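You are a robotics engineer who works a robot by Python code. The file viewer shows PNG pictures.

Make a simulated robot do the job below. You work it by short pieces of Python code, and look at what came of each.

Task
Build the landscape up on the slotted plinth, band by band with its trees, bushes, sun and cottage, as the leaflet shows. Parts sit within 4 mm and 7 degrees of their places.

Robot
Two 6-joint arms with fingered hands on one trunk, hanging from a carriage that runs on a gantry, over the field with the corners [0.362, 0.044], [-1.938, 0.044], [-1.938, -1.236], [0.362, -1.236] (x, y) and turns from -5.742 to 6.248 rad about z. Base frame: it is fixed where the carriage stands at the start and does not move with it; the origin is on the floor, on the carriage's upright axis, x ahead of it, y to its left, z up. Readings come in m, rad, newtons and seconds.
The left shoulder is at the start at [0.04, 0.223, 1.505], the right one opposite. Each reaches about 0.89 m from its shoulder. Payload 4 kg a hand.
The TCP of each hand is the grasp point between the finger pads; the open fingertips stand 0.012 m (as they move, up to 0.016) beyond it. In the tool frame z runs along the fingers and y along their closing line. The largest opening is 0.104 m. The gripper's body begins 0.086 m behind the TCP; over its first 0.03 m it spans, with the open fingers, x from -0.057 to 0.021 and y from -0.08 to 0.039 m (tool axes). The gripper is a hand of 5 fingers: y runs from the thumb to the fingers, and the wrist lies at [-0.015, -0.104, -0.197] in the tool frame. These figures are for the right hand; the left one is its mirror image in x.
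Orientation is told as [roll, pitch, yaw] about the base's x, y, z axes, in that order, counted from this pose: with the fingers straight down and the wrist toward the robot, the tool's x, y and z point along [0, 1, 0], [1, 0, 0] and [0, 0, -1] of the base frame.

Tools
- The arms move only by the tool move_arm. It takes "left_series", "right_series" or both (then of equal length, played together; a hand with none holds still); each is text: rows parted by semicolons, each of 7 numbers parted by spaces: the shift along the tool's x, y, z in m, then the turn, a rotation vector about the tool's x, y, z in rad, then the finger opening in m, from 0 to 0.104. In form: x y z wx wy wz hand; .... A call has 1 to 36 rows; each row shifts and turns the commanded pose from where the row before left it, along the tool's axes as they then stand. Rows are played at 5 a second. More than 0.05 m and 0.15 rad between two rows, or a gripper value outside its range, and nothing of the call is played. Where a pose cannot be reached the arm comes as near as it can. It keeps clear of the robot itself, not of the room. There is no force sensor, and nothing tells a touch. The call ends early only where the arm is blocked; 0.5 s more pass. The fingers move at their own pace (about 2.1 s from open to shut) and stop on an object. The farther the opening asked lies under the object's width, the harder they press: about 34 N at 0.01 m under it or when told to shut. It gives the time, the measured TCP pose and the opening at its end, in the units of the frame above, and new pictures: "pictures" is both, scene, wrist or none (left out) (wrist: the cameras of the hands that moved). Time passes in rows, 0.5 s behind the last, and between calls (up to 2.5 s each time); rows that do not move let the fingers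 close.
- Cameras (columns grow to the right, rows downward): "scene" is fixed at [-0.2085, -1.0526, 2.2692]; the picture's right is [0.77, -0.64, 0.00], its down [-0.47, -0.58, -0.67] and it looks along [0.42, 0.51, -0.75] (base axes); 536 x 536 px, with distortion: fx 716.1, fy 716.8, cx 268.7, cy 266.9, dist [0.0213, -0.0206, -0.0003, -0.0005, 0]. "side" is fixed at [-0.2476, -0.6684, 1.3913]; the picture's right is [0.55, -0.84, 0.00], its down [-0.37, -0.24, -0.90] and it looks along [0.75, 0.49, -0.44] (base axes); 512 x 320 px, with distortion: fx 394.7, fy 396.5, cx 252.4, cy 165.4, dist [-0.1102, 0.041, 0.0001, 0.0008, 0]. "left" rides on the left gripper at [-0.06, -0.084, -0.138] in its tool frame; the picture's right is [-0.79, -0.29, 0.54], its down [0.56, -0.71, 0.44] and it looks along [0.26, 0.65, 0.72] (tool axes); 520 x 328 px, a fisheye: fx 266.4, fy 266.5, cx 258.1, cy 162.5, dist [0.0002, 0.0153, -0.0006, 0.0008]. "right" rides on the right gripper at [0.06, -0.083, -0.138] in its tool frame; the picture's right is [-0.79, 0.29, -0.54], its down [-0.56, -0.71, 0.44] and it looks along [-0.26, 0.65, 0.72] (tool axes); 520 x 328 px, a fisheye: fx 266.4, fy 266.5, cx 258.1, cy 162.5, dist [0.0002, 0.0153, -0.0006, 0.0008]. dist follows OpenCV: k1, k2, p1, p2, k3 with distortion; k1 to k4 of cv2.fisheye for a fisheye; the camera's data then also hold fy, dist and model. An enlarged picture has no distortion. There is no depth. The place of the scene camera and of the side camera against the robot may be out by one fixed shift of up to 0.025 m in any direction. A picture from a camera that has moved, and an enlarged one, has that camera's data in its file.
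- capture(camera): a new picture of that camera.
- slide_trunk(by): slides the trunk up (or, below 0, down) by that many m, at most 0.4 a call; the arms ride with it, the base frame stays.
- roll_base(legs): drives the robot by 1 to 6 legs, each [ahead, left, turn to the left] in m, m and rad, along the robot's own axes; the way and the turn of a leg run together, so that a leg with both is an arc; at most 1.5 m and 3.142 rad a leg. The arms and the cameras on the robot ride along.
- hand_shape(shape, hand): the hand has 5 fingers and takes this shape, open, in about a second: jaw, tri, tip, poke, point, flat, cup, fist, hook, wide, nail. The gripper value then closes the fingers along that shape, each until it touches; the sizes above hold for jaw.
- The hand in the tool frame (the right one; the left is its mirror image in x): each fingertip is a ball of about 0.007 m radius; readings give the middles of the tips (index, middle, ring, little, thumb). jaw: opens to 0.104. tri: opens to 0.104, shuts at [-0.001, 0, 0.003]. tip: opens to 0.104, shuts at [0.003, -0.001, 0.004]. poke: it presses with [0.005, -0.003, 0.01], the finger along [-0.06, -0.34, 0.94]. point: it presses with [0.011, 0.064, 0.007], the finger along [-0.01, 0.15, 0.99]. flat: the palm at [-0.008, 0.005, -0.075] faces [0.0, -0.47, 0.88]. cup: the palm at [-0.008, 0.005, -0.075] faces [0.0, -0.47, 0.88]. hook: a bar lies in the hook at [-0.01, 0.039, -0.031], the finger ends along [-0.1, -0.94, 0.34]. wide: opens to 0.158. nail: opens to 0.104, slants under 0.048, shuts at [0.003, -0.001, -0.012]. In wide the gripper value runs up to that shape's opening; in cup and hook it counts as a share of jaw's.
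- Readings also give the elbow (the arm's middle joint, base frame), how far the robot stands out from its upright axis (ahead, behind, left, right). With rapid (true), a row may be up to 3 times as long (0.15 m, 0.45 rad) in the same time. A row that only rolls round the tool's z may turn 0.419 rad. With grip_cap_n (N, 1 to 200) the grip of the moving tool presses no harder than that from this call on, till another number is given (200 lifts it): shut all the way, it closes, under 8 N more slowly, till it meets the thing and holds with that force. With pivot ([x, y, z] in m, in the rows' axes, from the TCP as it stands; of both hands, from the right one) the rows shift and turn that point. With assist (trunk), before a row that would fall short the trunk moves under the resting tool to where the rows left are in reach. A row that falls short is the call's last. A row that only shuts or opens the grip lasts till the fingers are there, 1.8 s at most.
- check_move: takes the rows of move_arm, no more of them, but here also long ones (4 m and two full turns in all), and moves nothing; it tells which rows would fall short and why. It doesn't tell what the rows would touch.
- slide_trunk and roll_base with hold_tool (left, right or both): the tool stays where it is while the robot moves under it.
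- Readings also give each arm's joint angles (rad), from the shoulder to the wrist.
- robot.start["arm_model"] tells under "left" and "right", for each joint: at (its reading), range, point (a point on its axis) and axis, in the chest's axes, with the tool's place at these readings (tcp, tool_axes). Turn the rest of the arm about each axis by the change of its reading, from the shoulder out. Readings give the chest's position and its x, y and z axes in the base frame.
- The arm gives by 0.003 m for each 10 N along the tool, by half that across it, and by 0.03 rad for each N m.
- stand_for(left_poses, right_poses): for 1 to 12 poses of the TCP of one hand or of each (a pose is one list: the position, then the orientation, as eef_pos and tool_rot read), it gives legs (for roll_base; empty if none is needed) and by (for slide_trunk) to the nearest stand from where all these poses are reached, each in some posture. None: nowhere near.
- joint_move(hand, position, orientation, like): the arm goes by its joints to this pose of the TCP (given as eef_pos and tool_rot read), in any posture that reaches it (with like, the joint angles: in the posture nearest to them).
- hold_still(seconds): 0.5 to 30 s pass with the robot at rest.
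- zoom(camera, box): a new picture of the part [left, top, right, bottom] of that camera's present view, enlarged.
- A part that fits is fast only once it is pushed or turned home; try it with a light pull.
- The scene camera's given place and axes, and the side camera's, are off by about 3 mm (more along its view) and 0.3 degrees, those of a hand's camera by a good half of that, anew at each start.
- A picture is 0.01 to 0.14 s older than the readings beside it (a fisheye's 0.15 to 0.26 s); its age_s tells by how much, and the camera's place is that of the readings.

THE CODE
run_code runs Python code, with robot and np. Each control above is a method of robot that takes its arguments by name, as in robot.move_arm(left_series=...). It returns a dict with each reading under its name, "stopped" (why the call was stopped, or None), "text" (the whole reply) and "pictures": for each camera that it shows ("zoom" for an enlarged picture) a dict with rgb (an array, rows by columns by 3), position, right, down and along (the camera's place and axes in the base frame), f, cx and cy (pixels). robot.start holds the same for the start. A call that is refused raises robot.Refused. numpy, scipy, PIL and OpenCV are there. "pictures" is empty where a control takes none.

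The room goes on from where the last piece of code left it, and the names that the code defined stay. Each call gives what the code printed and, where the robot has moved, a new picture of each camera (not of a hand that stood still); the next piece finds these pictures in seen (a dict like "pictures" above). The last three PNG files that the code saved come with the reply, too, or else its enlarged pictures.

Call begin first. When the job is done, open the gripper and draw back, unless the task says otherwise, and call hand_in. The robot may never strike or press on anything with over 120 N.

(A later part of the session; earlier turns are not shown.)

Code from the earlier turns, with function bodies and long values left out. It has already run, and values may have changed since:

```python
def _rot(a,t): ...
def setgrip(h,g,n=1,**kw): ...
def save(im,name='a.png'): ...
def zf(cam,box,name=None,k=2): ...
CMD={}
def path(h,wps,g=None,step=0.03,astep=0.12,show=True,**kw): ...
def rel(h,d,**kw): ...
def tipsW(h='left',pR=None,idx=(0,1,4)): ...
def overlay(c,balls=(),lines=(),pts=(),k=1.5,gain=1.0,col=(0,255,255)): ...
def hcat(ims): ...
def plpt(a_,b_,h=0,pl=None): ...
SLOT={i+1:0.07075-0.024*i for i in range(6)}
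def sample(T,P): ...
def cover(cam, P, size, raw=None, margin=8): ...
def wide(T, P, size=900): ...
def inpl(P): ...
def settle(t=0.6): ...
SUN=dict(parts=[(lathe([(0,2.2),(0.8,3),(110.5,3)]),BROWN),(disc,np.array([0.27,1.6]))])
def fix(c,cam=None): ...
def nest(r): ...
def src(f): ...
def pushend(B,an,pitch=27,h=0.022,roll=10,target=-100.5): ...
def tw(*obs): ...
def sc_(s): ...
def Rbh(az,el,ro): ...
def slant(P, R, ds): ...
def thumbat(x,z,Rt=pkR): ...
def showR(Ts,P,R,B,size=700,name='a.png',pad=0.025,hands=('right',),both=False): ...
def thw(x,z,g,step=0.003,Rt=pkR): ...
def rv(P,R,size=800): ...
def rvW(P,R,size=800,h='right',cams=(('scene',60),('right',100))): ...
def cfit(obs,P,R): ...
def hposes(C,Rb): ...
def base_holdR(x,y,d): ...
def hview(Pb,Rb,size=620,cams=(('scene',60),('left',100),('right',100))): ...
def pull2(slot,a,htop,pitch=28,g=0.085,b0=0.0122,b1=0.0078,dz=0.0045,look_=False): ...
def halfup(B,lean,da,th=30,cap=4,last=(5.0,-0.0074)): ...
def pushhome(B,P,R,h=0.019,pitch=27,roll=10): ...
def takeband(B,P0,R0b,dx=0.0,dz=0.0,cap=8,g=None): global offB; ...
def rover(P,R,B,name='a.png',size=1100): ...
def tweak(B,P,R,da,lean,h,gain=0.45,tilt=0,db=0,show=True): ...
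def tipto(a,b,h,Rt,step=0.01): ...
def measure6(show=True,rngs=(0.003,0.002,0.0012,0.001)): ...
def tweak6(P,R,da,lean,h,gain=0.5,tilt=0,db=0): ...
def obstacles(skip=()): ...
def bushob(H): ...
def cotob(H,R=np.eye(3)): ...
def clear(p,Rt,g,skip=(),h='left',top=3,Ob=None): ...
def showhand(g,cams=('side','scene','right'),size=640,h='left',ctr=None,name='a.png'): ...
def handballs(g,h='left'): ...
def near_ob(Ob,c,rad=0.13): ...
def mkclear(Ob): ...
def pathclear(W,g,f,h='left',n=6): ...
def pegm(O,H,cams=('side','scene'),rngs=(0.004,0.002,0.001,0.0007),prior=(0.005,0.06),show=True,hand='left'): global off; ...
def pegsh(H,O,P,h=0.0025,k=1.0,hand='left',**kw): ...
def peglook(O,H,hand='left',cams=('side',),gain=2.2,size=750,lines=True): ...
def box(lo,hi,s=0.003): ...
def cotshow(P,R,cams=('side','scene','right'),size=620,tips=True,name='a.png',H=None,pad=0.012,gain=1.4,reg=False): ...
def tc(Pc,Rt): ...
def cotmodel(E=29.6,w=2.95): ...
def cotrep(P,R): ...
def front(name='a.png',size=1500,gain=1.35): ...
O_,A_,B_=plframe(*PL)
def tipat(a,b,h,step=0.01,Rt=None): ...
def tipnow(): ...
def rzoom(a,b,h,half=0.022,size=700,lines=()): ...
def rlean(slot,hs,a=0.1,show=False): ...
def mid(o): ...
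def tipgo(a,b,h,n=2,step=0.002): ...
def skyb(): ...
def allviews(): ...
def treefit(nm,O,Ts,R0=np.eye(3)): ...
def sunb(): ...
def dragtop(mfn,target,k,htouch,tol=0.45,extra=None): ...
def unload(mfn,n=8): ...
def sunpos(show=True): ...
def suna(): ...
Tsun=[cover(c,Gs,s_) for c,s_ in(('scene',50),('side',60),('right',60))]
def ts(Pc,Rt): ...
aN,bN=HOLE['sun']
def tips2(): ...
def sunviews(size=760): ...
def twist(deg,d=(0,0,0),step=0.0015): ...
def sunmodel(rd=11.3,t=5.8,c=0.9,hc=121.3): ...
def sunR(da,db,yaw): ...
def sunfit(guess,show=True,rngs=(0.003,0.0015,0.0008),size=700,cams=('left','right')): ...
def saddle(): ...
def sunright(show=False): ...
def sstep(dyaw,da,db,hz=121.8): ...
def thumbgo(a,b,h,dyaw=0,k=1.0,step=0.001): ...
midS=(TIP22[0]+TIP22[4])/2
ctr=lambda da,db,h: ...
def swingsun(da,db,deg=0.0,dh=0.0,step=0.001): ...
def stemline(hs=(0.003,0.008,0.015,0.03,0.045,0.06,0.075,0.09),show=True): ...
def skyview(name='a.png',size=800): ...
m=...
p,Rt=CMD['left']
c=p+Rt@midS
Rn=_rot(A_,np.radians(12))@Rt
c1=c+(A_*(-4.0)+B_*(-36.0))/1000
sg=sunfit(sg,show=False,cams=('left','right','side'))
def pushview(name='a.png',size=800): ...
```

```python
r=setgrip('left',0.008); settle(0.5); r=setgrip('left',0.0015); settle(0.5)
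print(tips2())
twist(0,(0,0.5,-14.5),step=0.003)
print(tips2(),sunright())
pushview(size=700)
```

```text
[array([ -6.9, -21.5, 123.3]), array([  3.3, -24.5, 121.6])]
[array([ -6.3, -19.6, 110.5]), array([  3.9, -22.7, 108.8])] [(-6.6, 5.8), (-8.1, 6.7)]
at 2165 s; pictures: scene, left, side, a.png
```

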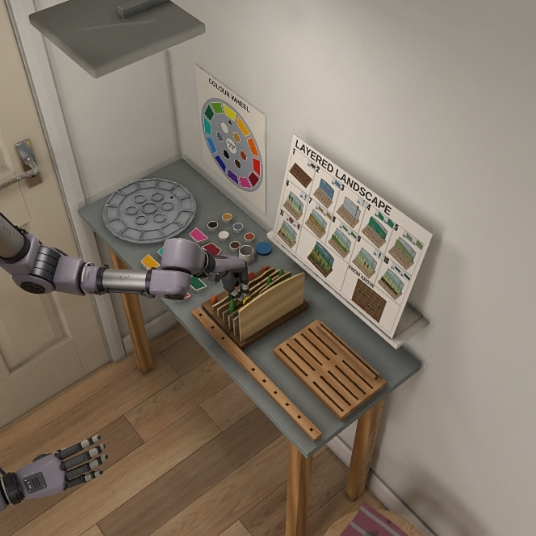

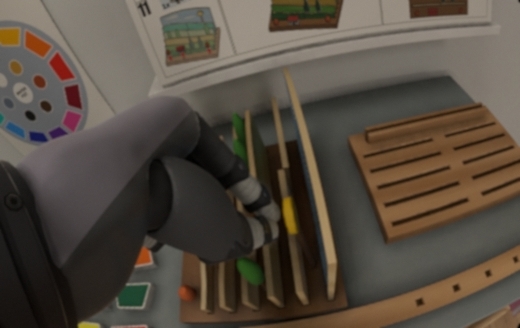

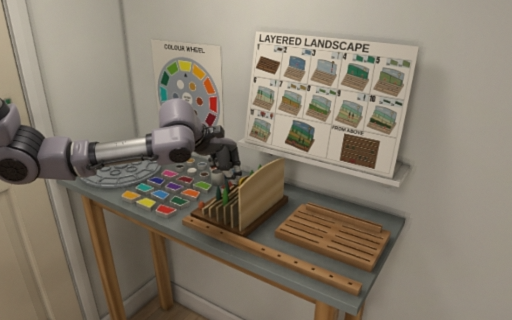

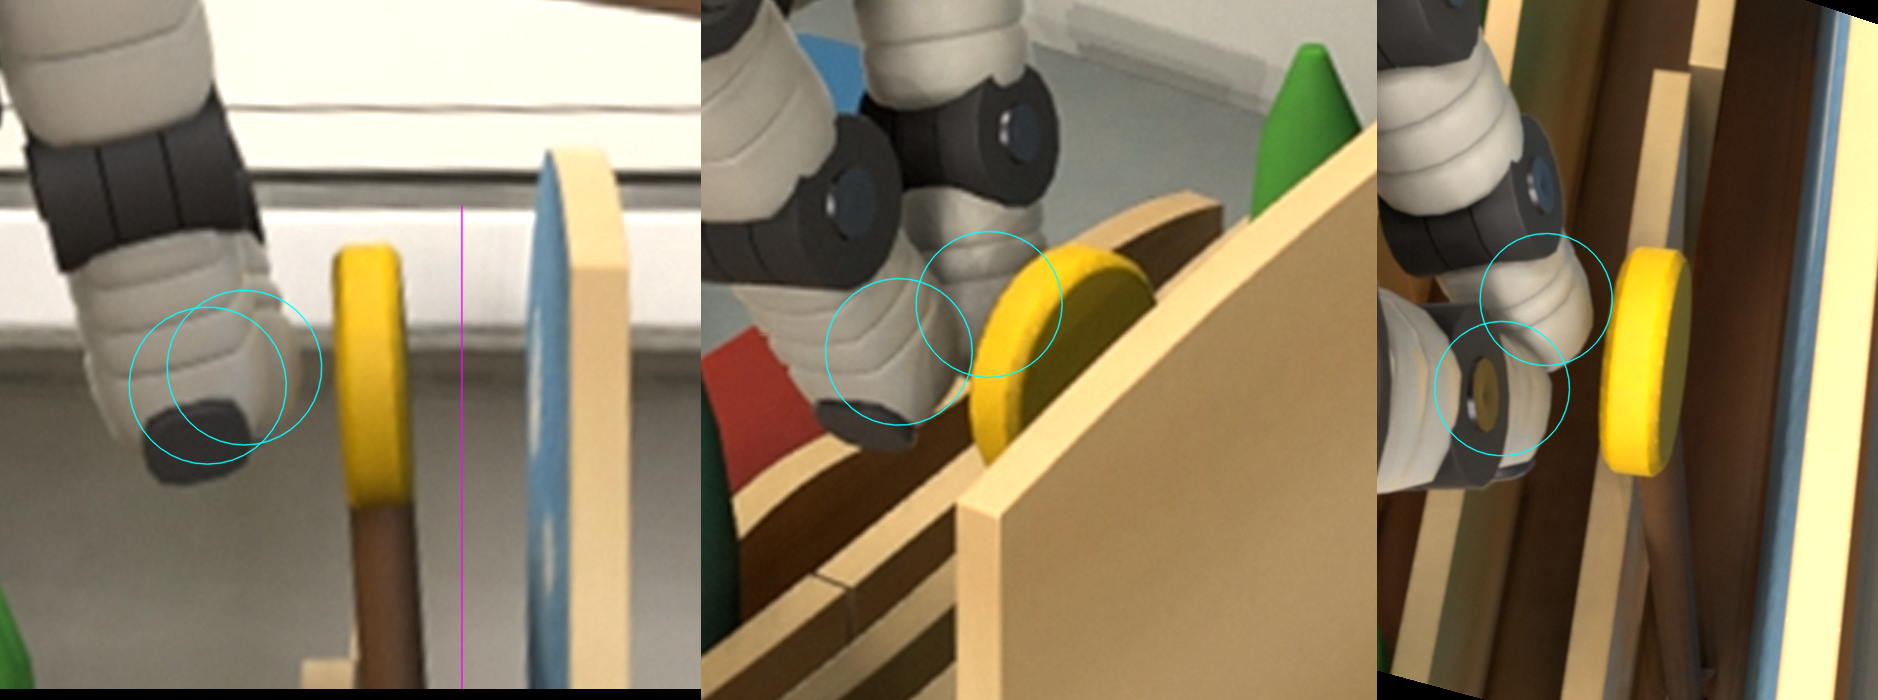

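```python
r=setgrip('left',0.009,grip_cap_n=10); settle(0.5); r=setgrip('left',0.003); settle(0.6)
print(tips2(),sunright())
pushview(size=700)
```

```text
[array([-11.4, -20.1, 109.9]), array([  7.2, -22.6, 108.1])] [(-6.7, 5.9), (-8.0, 6.8)]
at 2169 s; pictures: scene, side, a.png
```

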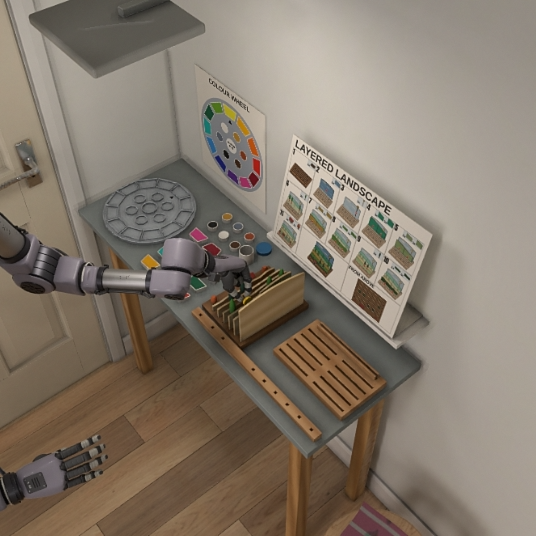

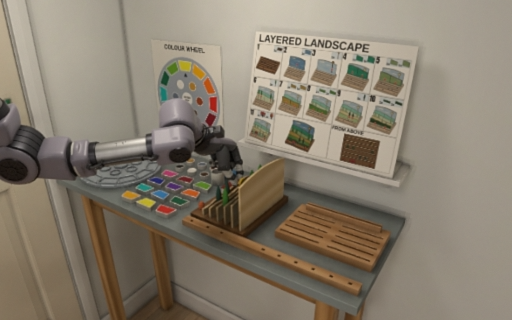

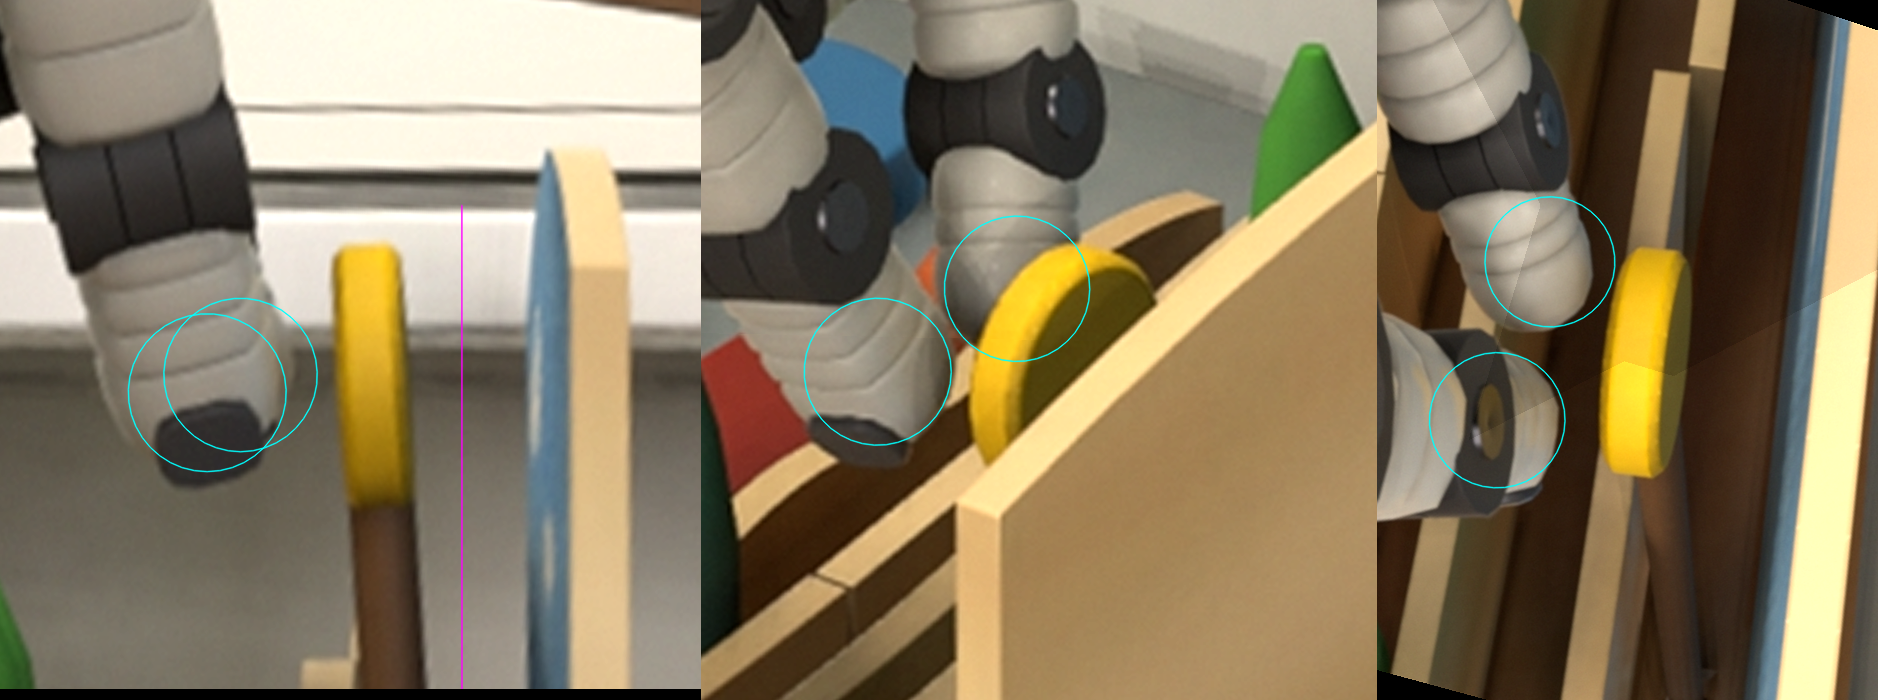

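```python
def fingerb(hs=(0.107,0.109,0.111)):
    # back edge of the finger silhouettes and the disc's outline, across the right camera's view
    G=np.array([plpt(aN,bN+d,h_) for d in(-0.03,0.018) for h_ in(0.085,0.13)]);T=cover('right',G,60);bs=np.arange(-0.026,0.0101,0.0001)
    X=np.array([[plpt(aN,bN+d,h_) for d in bs] for h_ in hs]);C=np.nanmean(sample(T,X),0);return bs,C
twist(4.0,(1.3,2.5,0),step=0.001)
print(tips2(),sunright())
pushview(size=700)
```

```text
[array([ -9.9, -18.6, 108.4]), array([  8.9, -19.8, 106.5])] [(-6.6, 5.8), (-8.0, 6.7)]
at 2171 s; pictures: scene, left, side, a.png
```

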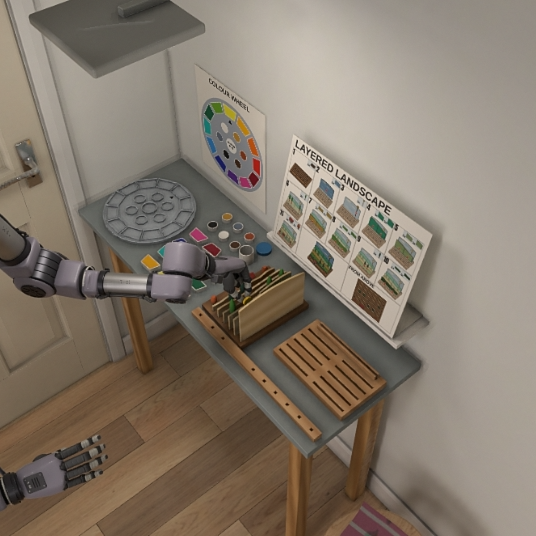

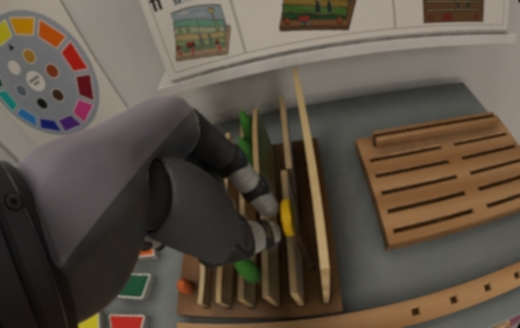

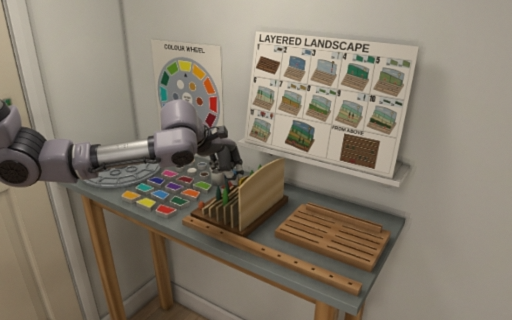

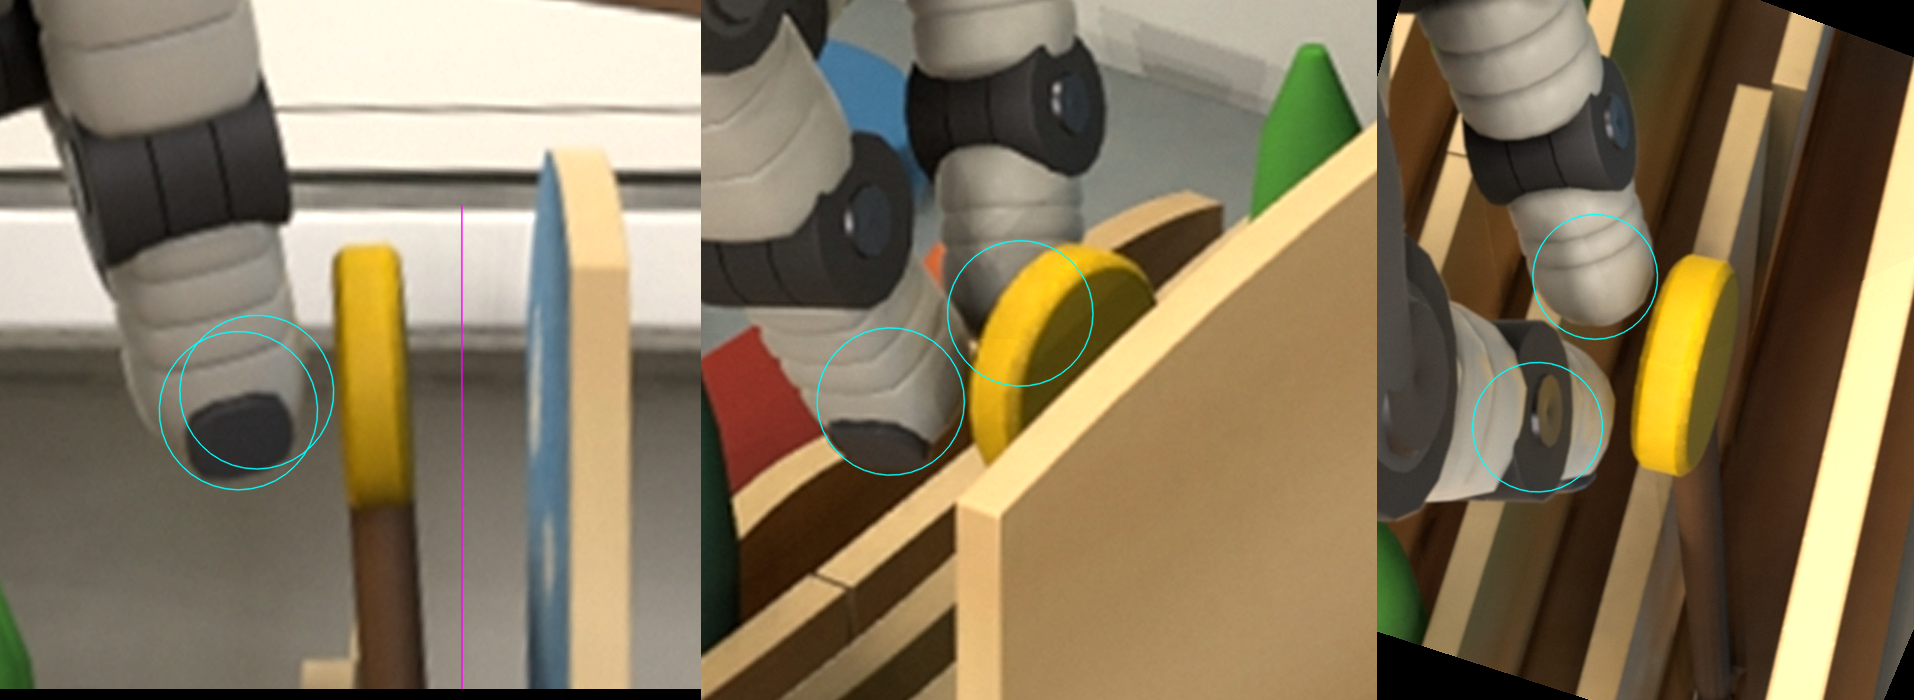

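```python
twist(0.0,(1.5,1.5,0),step=0.0005)
print(tips2(),sunright())
twist(0.0,(0.5,3.5,0),step=0.0003)
print(tips2(),sunright())
sg=sunfit((-2,-6,0),show=False,cams=('left','right','side'))
pushview(size=700)
```

```text
[array([ -8.5, -17.2, 108.1]), array([ 10.3, -18.5, 106.3])] [(-6.7, 6.0), (-7.9, 6.6)]
[array([ -8.7, -15.1, 109.9]), array([ 10. , -16.4, 108.1])] [(-5.0, 5.6), (-6.0, 6.1)]
sun da,db,yaw (np.float64(-8.0), np.float64(-5.9), 0.5) h 108.7 [21, 46, 15]
at 2175 s; pictures: scene, left, side, a.png
```

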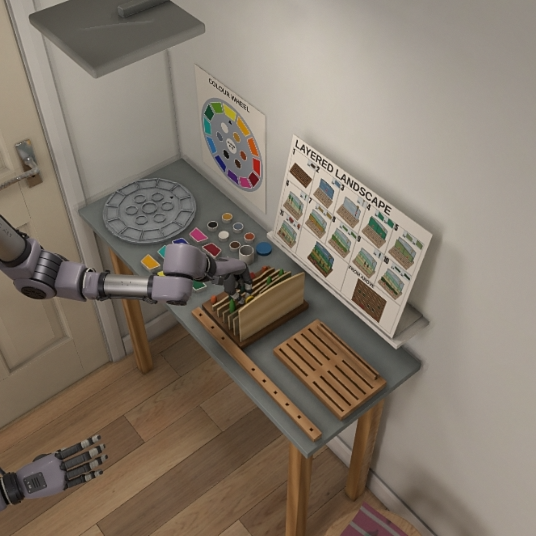

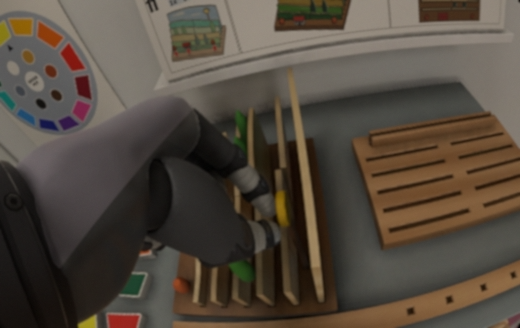

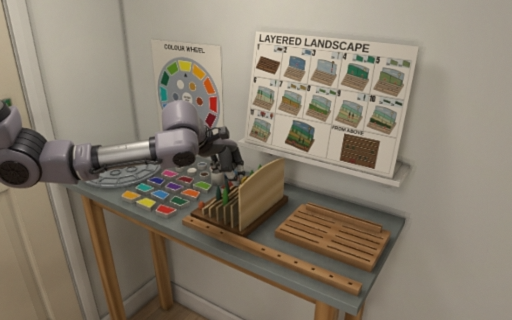

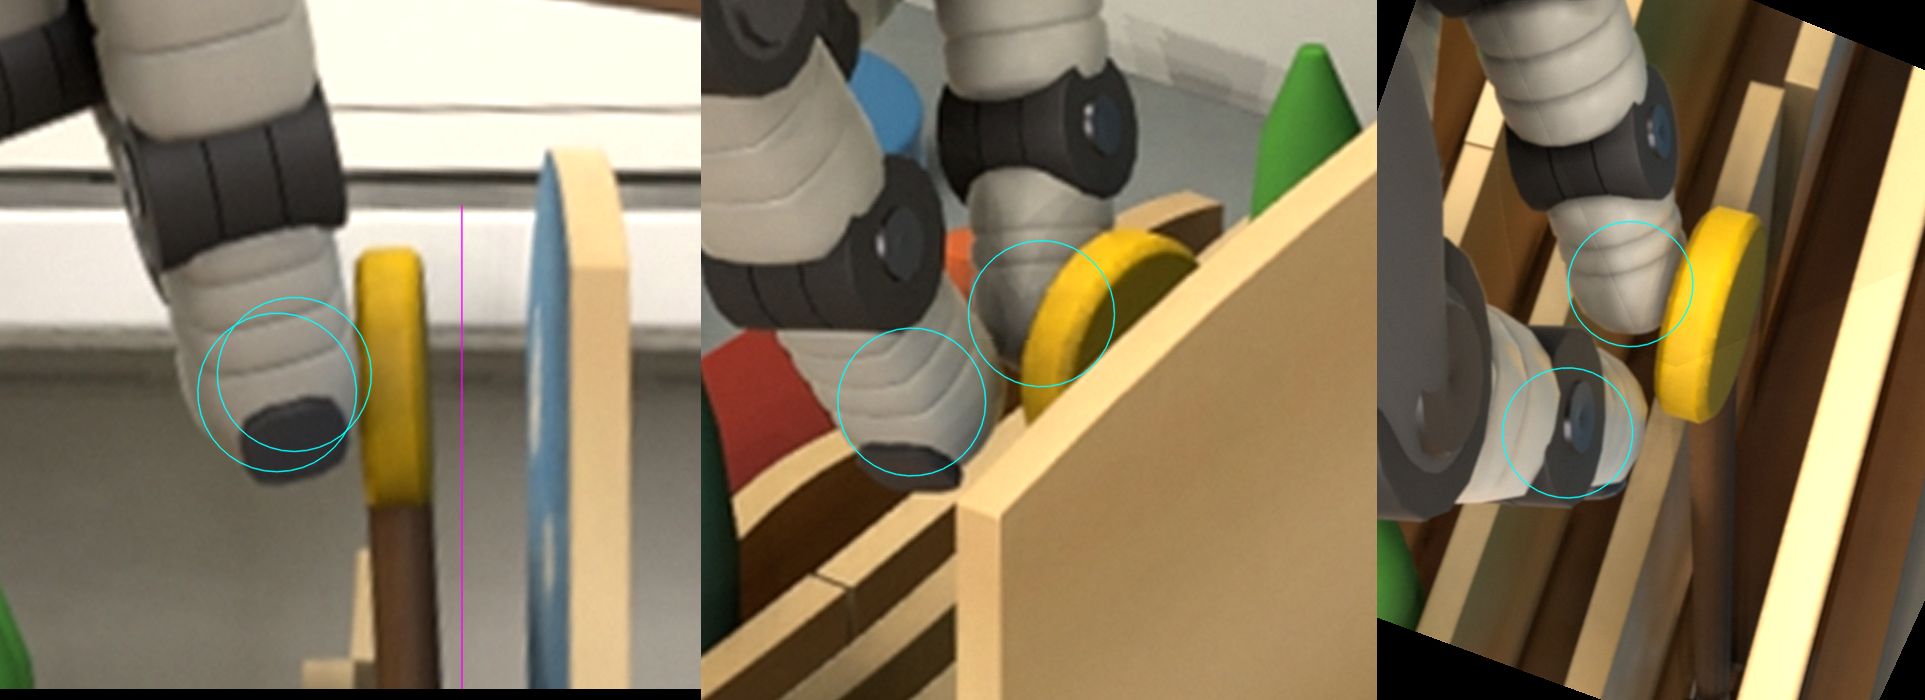

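```python
import os
print(os.getcwd(), len(os.listdir('.')), sorted(os.listdir('.'))[-12:])
print(type(Tsun), type(SUNIM), getattr(SUNIM,'shape',None) or getattr(SUNIM,'size',None))
print(SUN['parts'][0][0].shape, np.unique(np.round(np.c_[SUN['parts'][0][0][:,2],np.hypot(*SUN['parts'][0][0][:,:2].T)]*1000,2),axis=0))
save(SUNIM)
```

```text
/workdir/runs/start0 10 ['.link', '.mark', '.new', '.shown', 'a.png', 'b.png', 'c.png', 'now.json', 'pics', 'printed.txt']
<class 'list'> <class 'numpy.ndarray'> (700, 601, 3)
(96, 3) [[  0.    2.2]
 [  0.8   3. ]
 [110.5   3. ]]
at 2175 s; pictures: a.png
```

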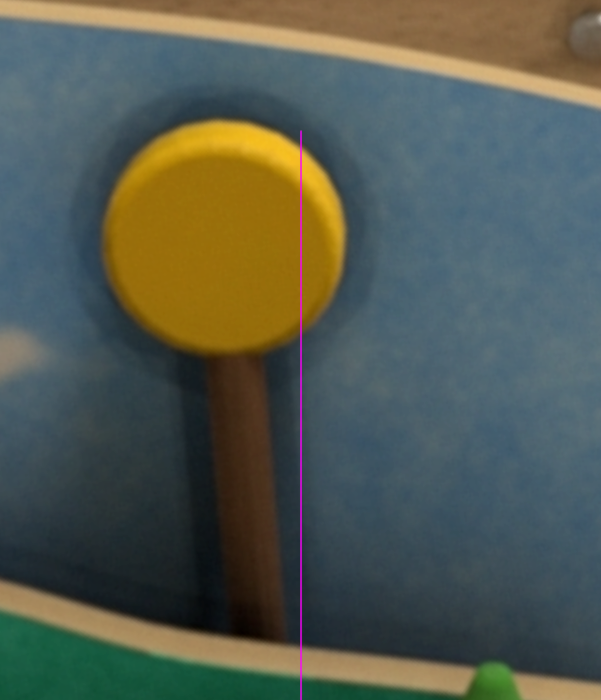

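```python
L=sorted(os.listdir('pics'),key=lambda s:int(s.split('_')[0]) if s.split('_')[0].isdigit() else -1)
print(len(L),L[:10],L[-10:])
```

```text
10742 ['000_scene.png', '000_left.json', '000_left.png', '000_scene.json', '000_right.png', '000_side.json', '000_right.json', '000_side.png', '001_scene.png', '001_right.png'] ['5794_zoom.png', '5794_zoom.json', '5795_side.json', '5795_right.png', '5795_left.json', '5795_scene.json', '5795_right.json', '5795_left.png', '5795_side.png', '5795_scene.png']
at 2175 s; pictures: none, as the robot has not moved
```

```python
import json
from PIL import Image, ImageDraw
S=[s for s in L if s.endswith('_side.png')]
Z=[s for s in L if s.endswith('_zoom.json')]
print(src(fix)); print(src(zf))
Pd=plpt(aN,bN,0.1088);cand=[]
for z in Z:
    j=json.load(open('pics/'+z));d=Pd-np.array(j['position']);zz=d@j['along']
    if zz<0.05: continue
    u=j['cx']+j['f']*(d@j['right'])/zz;v=j['cy']+j['f']*(d@j['down'])/zz;res=j['f']/zz/1000
    if res>1.2 and 40<u<470 and 40<v<280: cand.append((int(z.split('_')[0]),round(res,1),np.round(inpl(np.array(j['position'])))))
print(len(cand)); print([(c[0],c[1]) for c in cand][::6])
print([int(s.split('_')[0]) for s in S][::5])
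```

```text
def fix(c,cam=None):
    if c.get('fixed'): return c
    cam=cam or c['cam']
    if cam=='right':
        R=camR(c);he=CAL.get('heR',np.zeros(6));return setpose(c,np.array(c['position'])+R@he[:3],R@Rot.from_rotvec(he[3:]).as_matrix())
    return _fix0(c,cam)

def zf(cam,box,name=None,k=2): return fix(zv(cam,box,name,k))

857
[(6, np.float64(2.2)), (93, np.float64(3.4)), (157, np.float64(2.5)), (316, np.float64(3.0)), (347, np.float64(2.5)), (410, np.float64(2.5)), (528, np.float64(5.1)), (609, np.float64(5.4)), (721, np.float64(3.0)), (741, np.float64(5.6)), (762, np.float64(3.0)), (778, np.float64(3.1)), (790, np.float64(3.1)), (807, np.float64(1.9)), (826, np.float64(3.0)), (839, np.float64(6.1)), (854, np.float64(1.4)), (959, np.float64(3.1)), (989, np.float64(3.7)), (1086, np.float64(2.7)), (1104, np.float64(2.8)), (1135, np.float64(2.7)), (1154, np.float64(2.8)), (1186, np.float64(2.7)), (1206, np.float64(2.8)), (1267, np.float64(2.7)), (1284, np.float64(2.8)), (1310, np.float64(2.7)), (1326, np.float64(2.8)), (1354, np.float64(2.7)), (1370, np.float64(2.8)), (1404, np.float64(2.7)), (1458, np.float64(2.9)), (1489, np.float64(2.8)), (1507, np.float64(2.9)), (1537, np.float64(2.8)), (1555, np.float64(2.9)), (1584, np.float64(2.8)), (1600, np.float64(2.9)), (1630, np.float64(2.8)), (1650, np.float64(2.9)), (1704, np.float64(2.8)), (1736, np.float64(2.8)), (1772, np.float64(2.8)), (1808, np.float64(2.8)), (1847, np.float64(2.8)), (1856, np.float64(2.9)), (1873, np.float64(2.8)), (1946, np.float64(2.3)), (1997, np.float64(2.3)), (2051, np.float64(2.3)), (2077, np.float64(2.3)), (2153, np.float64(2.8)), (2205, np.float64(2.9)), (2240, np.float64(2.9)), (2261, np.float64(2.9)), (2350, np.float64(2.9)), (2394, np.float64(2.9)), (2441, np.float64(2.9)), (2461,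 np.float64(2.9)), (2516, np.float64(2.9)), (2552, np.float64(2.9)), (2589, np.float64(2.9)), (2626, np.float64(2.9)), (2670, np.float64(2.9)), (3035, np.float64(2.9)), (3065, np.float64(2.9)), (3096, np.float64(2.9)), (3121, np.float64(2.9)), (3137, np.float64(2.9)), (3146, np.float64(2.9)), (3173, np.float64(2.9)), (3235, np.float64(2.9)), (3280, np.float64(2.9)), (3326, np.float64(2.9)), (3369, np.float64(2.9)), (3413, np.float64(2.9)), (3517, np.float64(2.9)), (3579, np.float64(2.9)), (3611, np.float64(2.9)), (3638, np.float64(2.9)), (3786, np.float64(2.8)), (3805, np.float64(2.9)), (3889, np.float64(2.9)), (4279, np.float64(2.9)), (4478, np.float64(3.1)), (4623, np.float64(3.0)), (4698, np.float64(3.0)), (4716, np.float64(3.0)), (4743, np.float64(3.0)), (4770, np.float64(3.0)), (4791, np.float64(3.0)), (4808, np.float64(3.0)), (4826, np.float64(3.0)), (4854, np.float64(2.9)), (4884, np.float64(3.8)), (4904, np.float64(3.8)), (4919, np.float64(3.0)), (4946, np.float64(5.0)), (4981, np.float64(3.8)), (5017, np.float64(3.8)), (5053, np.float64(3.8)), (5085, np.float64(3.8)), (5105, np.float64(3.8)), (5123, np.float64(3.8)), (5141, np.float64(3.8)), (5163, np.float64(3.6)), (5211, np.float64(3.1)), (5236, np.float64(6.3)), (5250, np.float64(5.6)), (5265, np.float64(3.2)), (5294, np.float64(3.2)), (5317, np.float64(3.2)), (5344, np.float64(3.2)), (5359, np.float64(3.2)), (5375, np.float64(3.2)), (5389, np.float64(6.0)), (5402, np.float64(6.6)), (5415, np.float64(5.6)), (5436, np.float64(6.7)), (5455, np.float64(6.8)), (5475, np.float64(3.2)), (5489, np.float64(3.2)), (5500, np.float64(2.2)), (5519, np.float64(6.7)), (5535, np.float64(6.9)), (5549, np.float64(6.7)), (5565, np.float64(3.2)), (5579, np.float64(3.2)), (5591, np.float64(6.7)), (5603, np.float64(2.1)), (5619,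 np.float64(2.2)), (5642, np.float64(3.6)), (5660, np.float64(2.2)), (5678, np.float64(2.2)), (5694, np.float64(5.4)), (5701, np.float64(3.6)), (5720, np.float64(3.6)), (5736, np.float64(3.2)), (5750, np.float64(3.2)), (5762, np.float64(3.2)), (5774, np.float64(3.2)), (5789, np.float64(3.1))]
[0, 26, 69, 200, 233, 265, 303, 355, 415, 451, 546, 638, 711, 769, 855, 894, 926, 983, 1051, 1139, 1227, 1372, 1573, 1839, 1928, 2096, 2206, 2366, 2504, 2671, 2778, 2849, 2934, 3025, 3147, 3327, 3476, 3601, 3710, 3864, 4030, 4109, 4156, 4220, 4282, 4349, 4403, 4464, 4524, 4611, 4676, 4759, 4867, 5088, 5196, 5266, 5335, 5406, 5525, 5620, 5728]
at 2175 s; pictures: none, as the robot has not moved
```

```python
def sheet(ids,w=110,cols=14):
    tiles=[]
    for n in ids:
        j=json.load(open('pics/%03d_zoom.json'%n));im=Image.open('pics/%03d_zoom.png'%n).convert('RGB')
        def pr(P):
            d=P-np.array(j['position']);zz=d@j['along'];return (j['cx']+j['f']*(d@j['right'])/zz,j['cy']+j['f']*(d@j['down'])/zz)
        u,v=pr(plpt(aN,bN,0.065));res=j['f']/((Pd-np.array(j['position']))@j['along'])/1000
        t=im.crop((int(u-30*res),int(v-80*res),int(u+30*res),int(v+80*res))).resize((w,int(w*160/60)),Image.LANCZOS)
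        ImageDraw.Draw(t).text((2,2),str(n),fill=(255,0,0));tiles.append(t)
    rows=(len(tiles)+cols-1)//cols;S_=Image.new('RGB',(cols*w,rows*tiles[0].size[1]))
    for i,t in enumerate(tiles): S_.paste(t,((i%cols)*w,(i//cols)*t.size[1]))
    S_.save('a.png')
sheet([959,989,1086,1104,1135,1186,1267,1354,1458,1584,1704,1856,1997,2153,2350,2670,3035,3235,3517,3786,3889,4279,4478,4623,4698,4716,4743,4770,4791,4808,4826,4854,4884,4904,4919,4981,5017,5053,5085,5105,5141,5163],w=125,cols=14)
```

```text
at 2175 s; pictures: a.png
```

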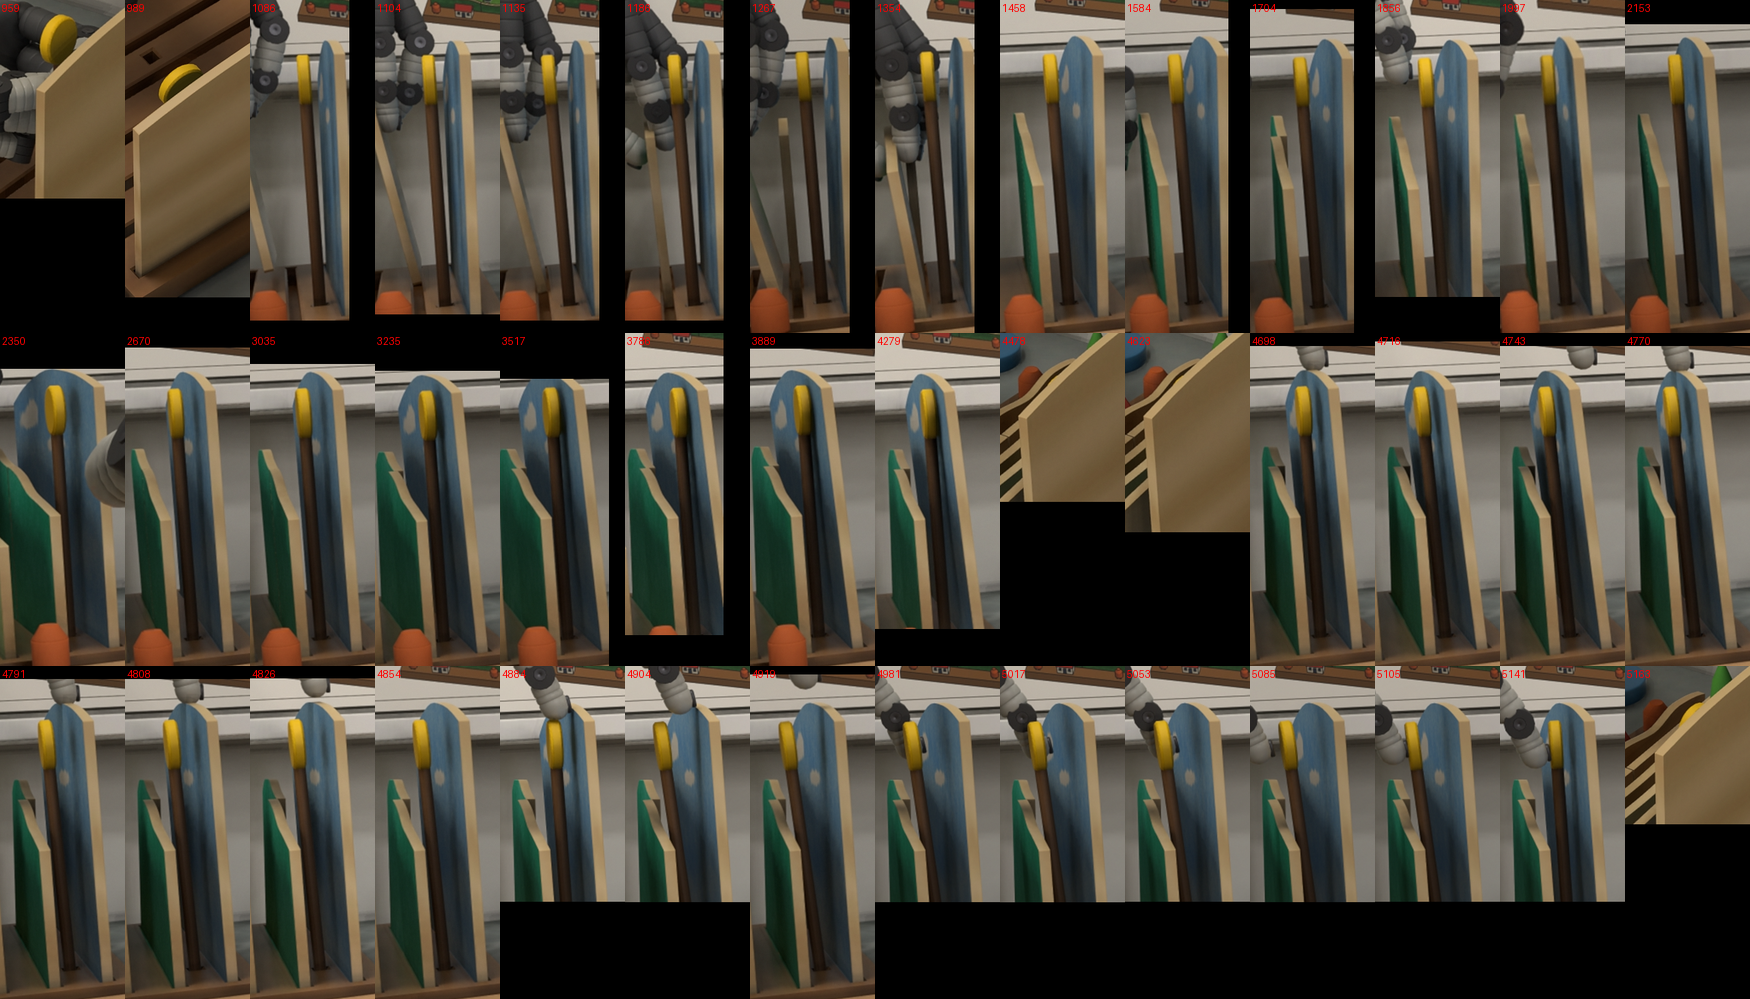

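```python
fr=[c for c in cand if c[2][1]<-60 and c[0]>960 and c[2][2]<450]
print([(c[0],c[1],c[2].tolist()) for c in fr][:60])
def sheet2(ids,w=260,cols=7):
    tiles=[]
    for n in ids:
        j=json.load(open('pics/%03d_zoom.json'%n));im=Image.open('pics/%03d_zoom.png'%n).convert('RGB')
        def pr(P):
            d=P-np.array(j['position']);zz=d@j['along'];return (j['cx']+j['f']*(d@j['right'])/zz,j['cy']+j['f']*(d@j['down'])/zz)
        dr=ImageDraw.Draw(im);dr.line([pr(plpt(aN,bN,0.0)),pr(plpt(aN,bN,0.125))],fill=(255,0,255))
        dr.line([pr(plpt(0.1,SLOT[1],0.0)),pr(plpt(0.1,SLOT[1],0.119))],fill=(0,255,255))
        u,v=pr(plpt(aN+0.01,bN,0.09));res=j['f']/((Pd-np.array(j['position']))@j['along'])/1000
        t=im.crop((int(u-50*res),int(v-50*res),int(u+50*res),int(v+50*res))).resize((w,w),Image.LANCZOS)
        ImageDraw.Draw(t).text((2,2),str(n),fill=(255,0,0));tiles.append(t)
    rows=(len(tiles)+cols-1)//cols;S_=Image.new('RGB',(cols*w,rows*w))
    for i,t in enumerate(tiles): S_.paste(t,((i%cols)*w,(i//cols)*w))
    S_.save('a.png')
ids=[c[0] for c in fr]
sheet2(ids[::max(1,len(ids)//21)][:21])
```

```text
[(978, np.float64(8.2), [90.0, -91.0, 155.0]), (993, np.float64(5.8), [92.0, -151.0, 188.0]), (4640, np.float64(3.1), [58.0, -354.0, 104.0]), (4655, np.float64(2.5), [81.0, -355.0, 131.0]), (4845, np.float64(3.0), [29.0, -233.0, 226.0]), (4927, np.float64(3.6), [62.0, -194.0, 229.0]), (4937, np.float64(3.6), [62.0, -194.0, 229.0]), (4946, np.float64(5.0), [89.0, -125.0, 202.0]), (4960, np.float64(5.1), [93.0, -122.0, 201.0]), (4973, np.float64(5.1), [94.0, -125.0, 201.0]), (4983, np.float64(5.1), [95.0, -123.0, 201.0]), (4996, np.float64(5.1), [95.0, -123.0, 201.0]), (5009, np.float64(5.1), [97.0, -123.0, 202.0]), (5019, np.float64(5.1), [98.0, -123.0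, 201.0]), (5029, np.float64(5.1), [98.0, -124.0, 199.0]), (5042, np.float64(5.1), [99.0, -123.0, 200.0]), (5055, np.float64(5.1), [100.0, -122.0, 202.0]), (5069, np.float64(5.1), [95.0, -123.0, 201.0]), (5156, np.float64(3.5), [55.0, -197.0, 224.0])]
at 2175 s; pictures: a.png
```

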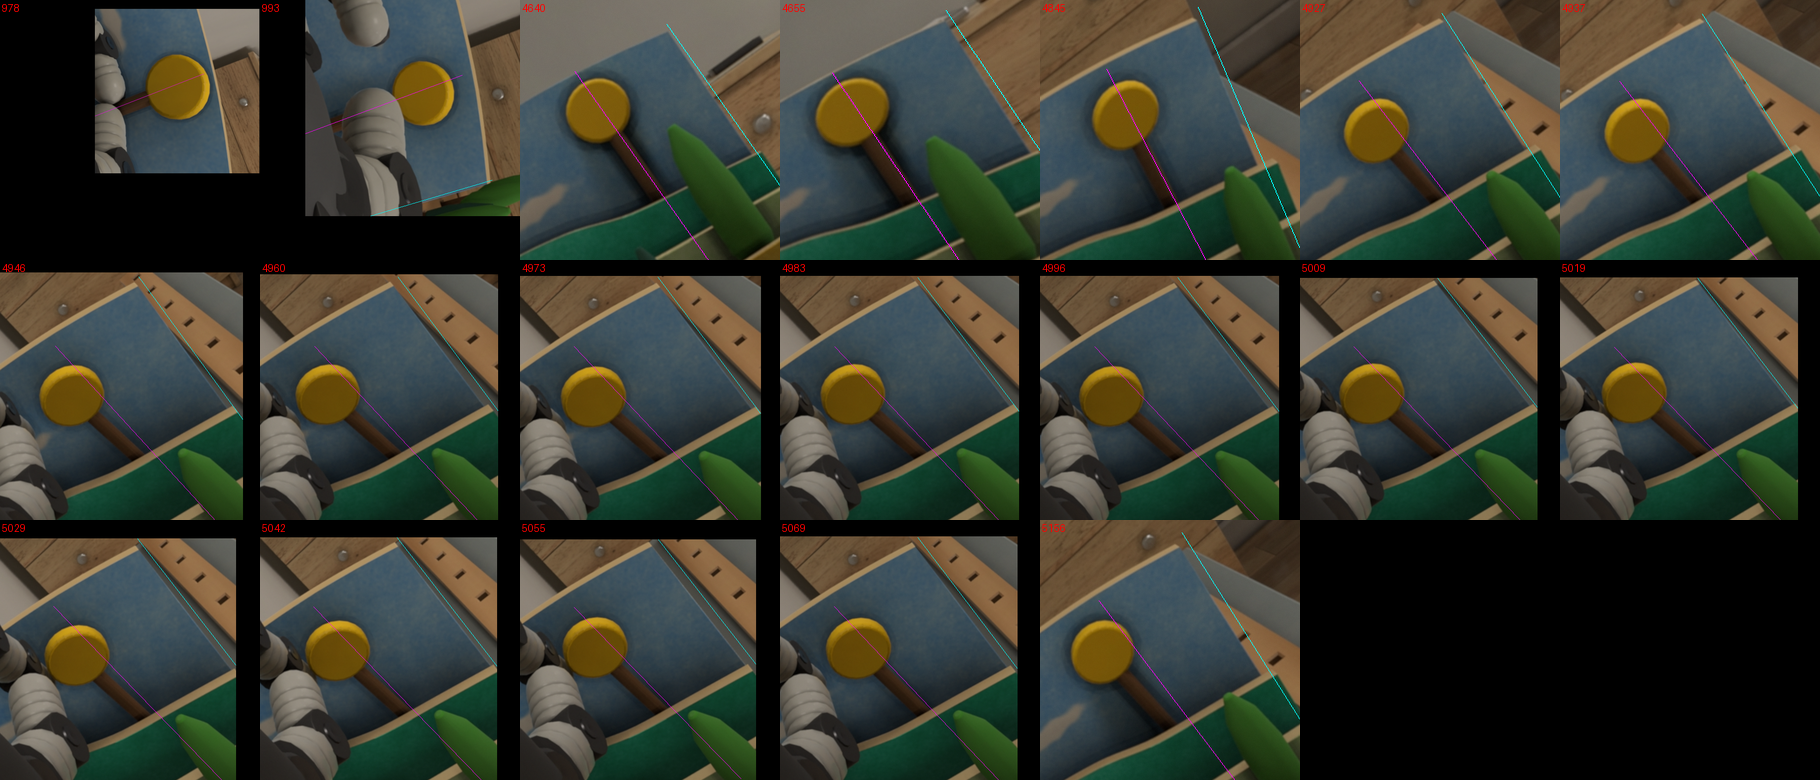

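```python
twist(0.0,(0,-7,0),step=0.0007)
print(tips2(),sunright())
r=setgrip('left',0.038); settle(0.5)
sg=sunfit((-8,-8,0),show=False,cams=('left','right','side'))
print(tips2())
m,yl=saddle();print(m,yl)
twist(-4.5,(sg[0]-m[0],0,112.3-m[2]),step=0.002)
print(tips2(),saddle(),sunright())
pushview(size=700)
```

```text
[array([ -9.5, -21.5, 108.8]), array([  9.3, -22.7, 107. ])] [(-6.4, 5.7), (-7.7, 6.7)]
sun da,db,yaw (np.float64(-8.5), np.float64(-7.4), 0.8) h 108.6 [17, 42, 14]
[array([-26.7, -24.7, 110.1]), array([ 26. , -16.7, 107. ])]
[ -0.3 -20.7 108.6] 8.6
[array([-34.9, -21.9, 113.9]), array([ 18.3, -18.2, 110.8])] (array([ -8.3, -20. , 112.4]), 4.0) [(-6.3, 5.7), (-7.7, 6.7)]
at 2182 s; pictures: scene, left, side, a.png
```

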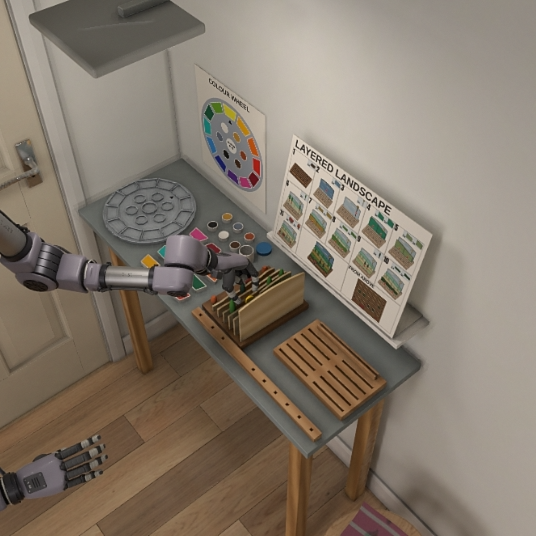

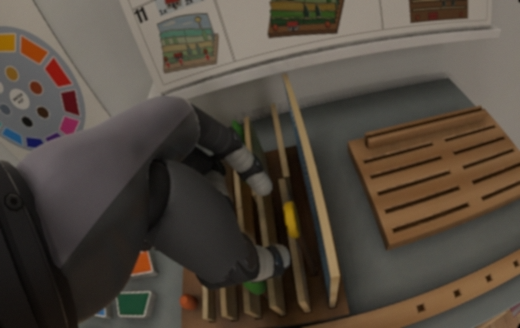

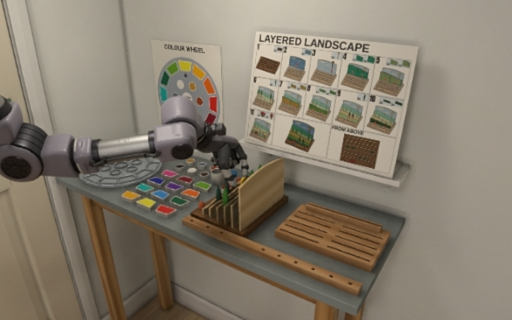

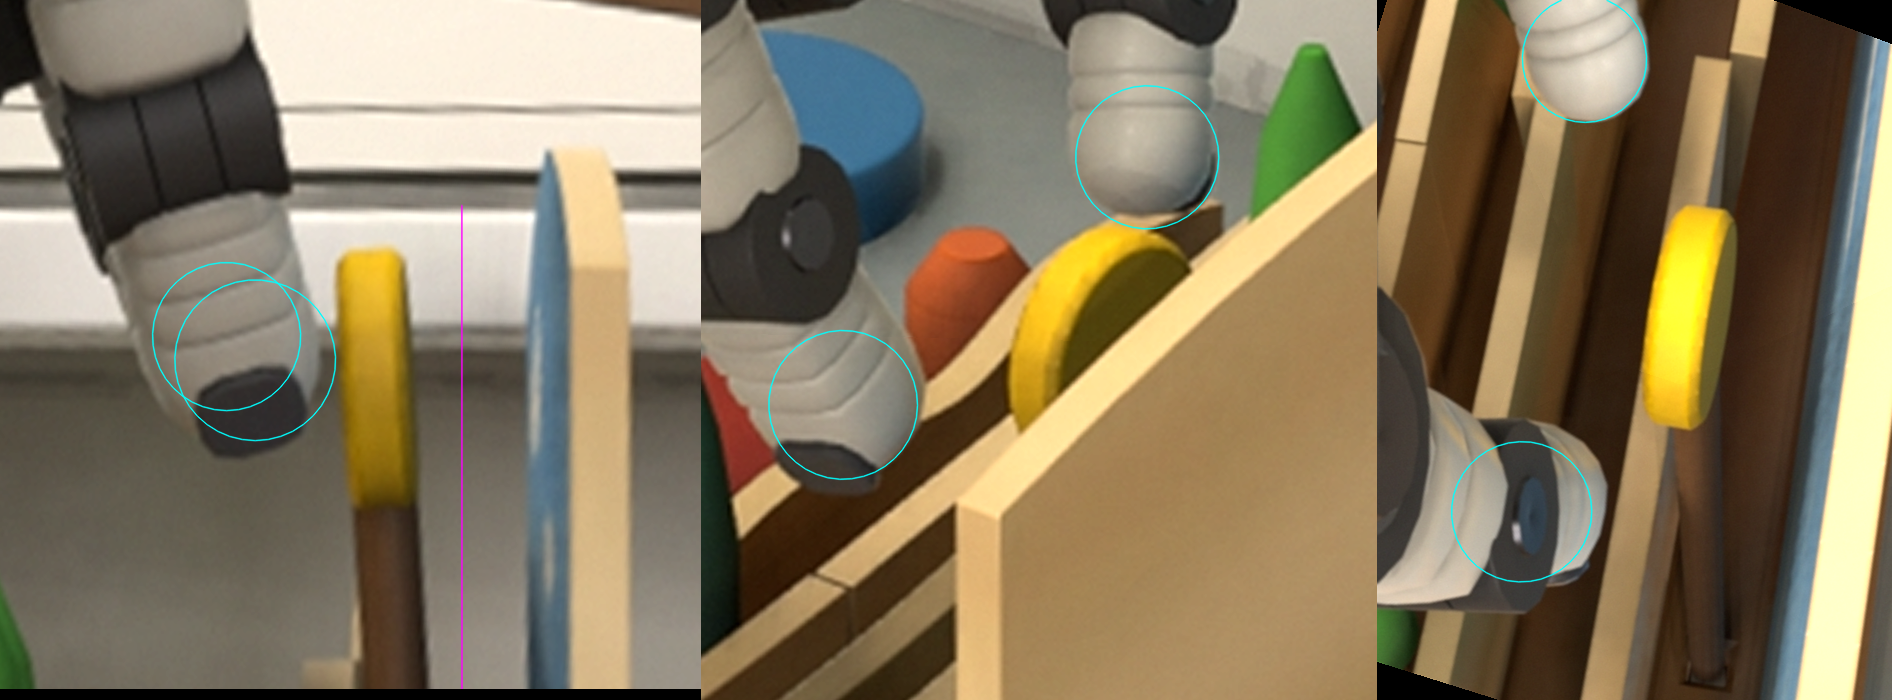

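```python
twist(0,(0,12.5,0),step=0.002)
r=setgrip('left',0.026); settle(0.5)
print(tips2(),saddle(),sunright(),skyb())
pushview(size=700)
```

```text
[array([-27.3, -10.8, 113.8]), array([ 11.6,  -8.6, 111.4])] (array([ -7.8,  -9.7, 112.6]), 3.2) [(-6.6, 5.7), (nan, nan)] -0.4
at 2186 s; pictures: scene, left, side, a.png
```

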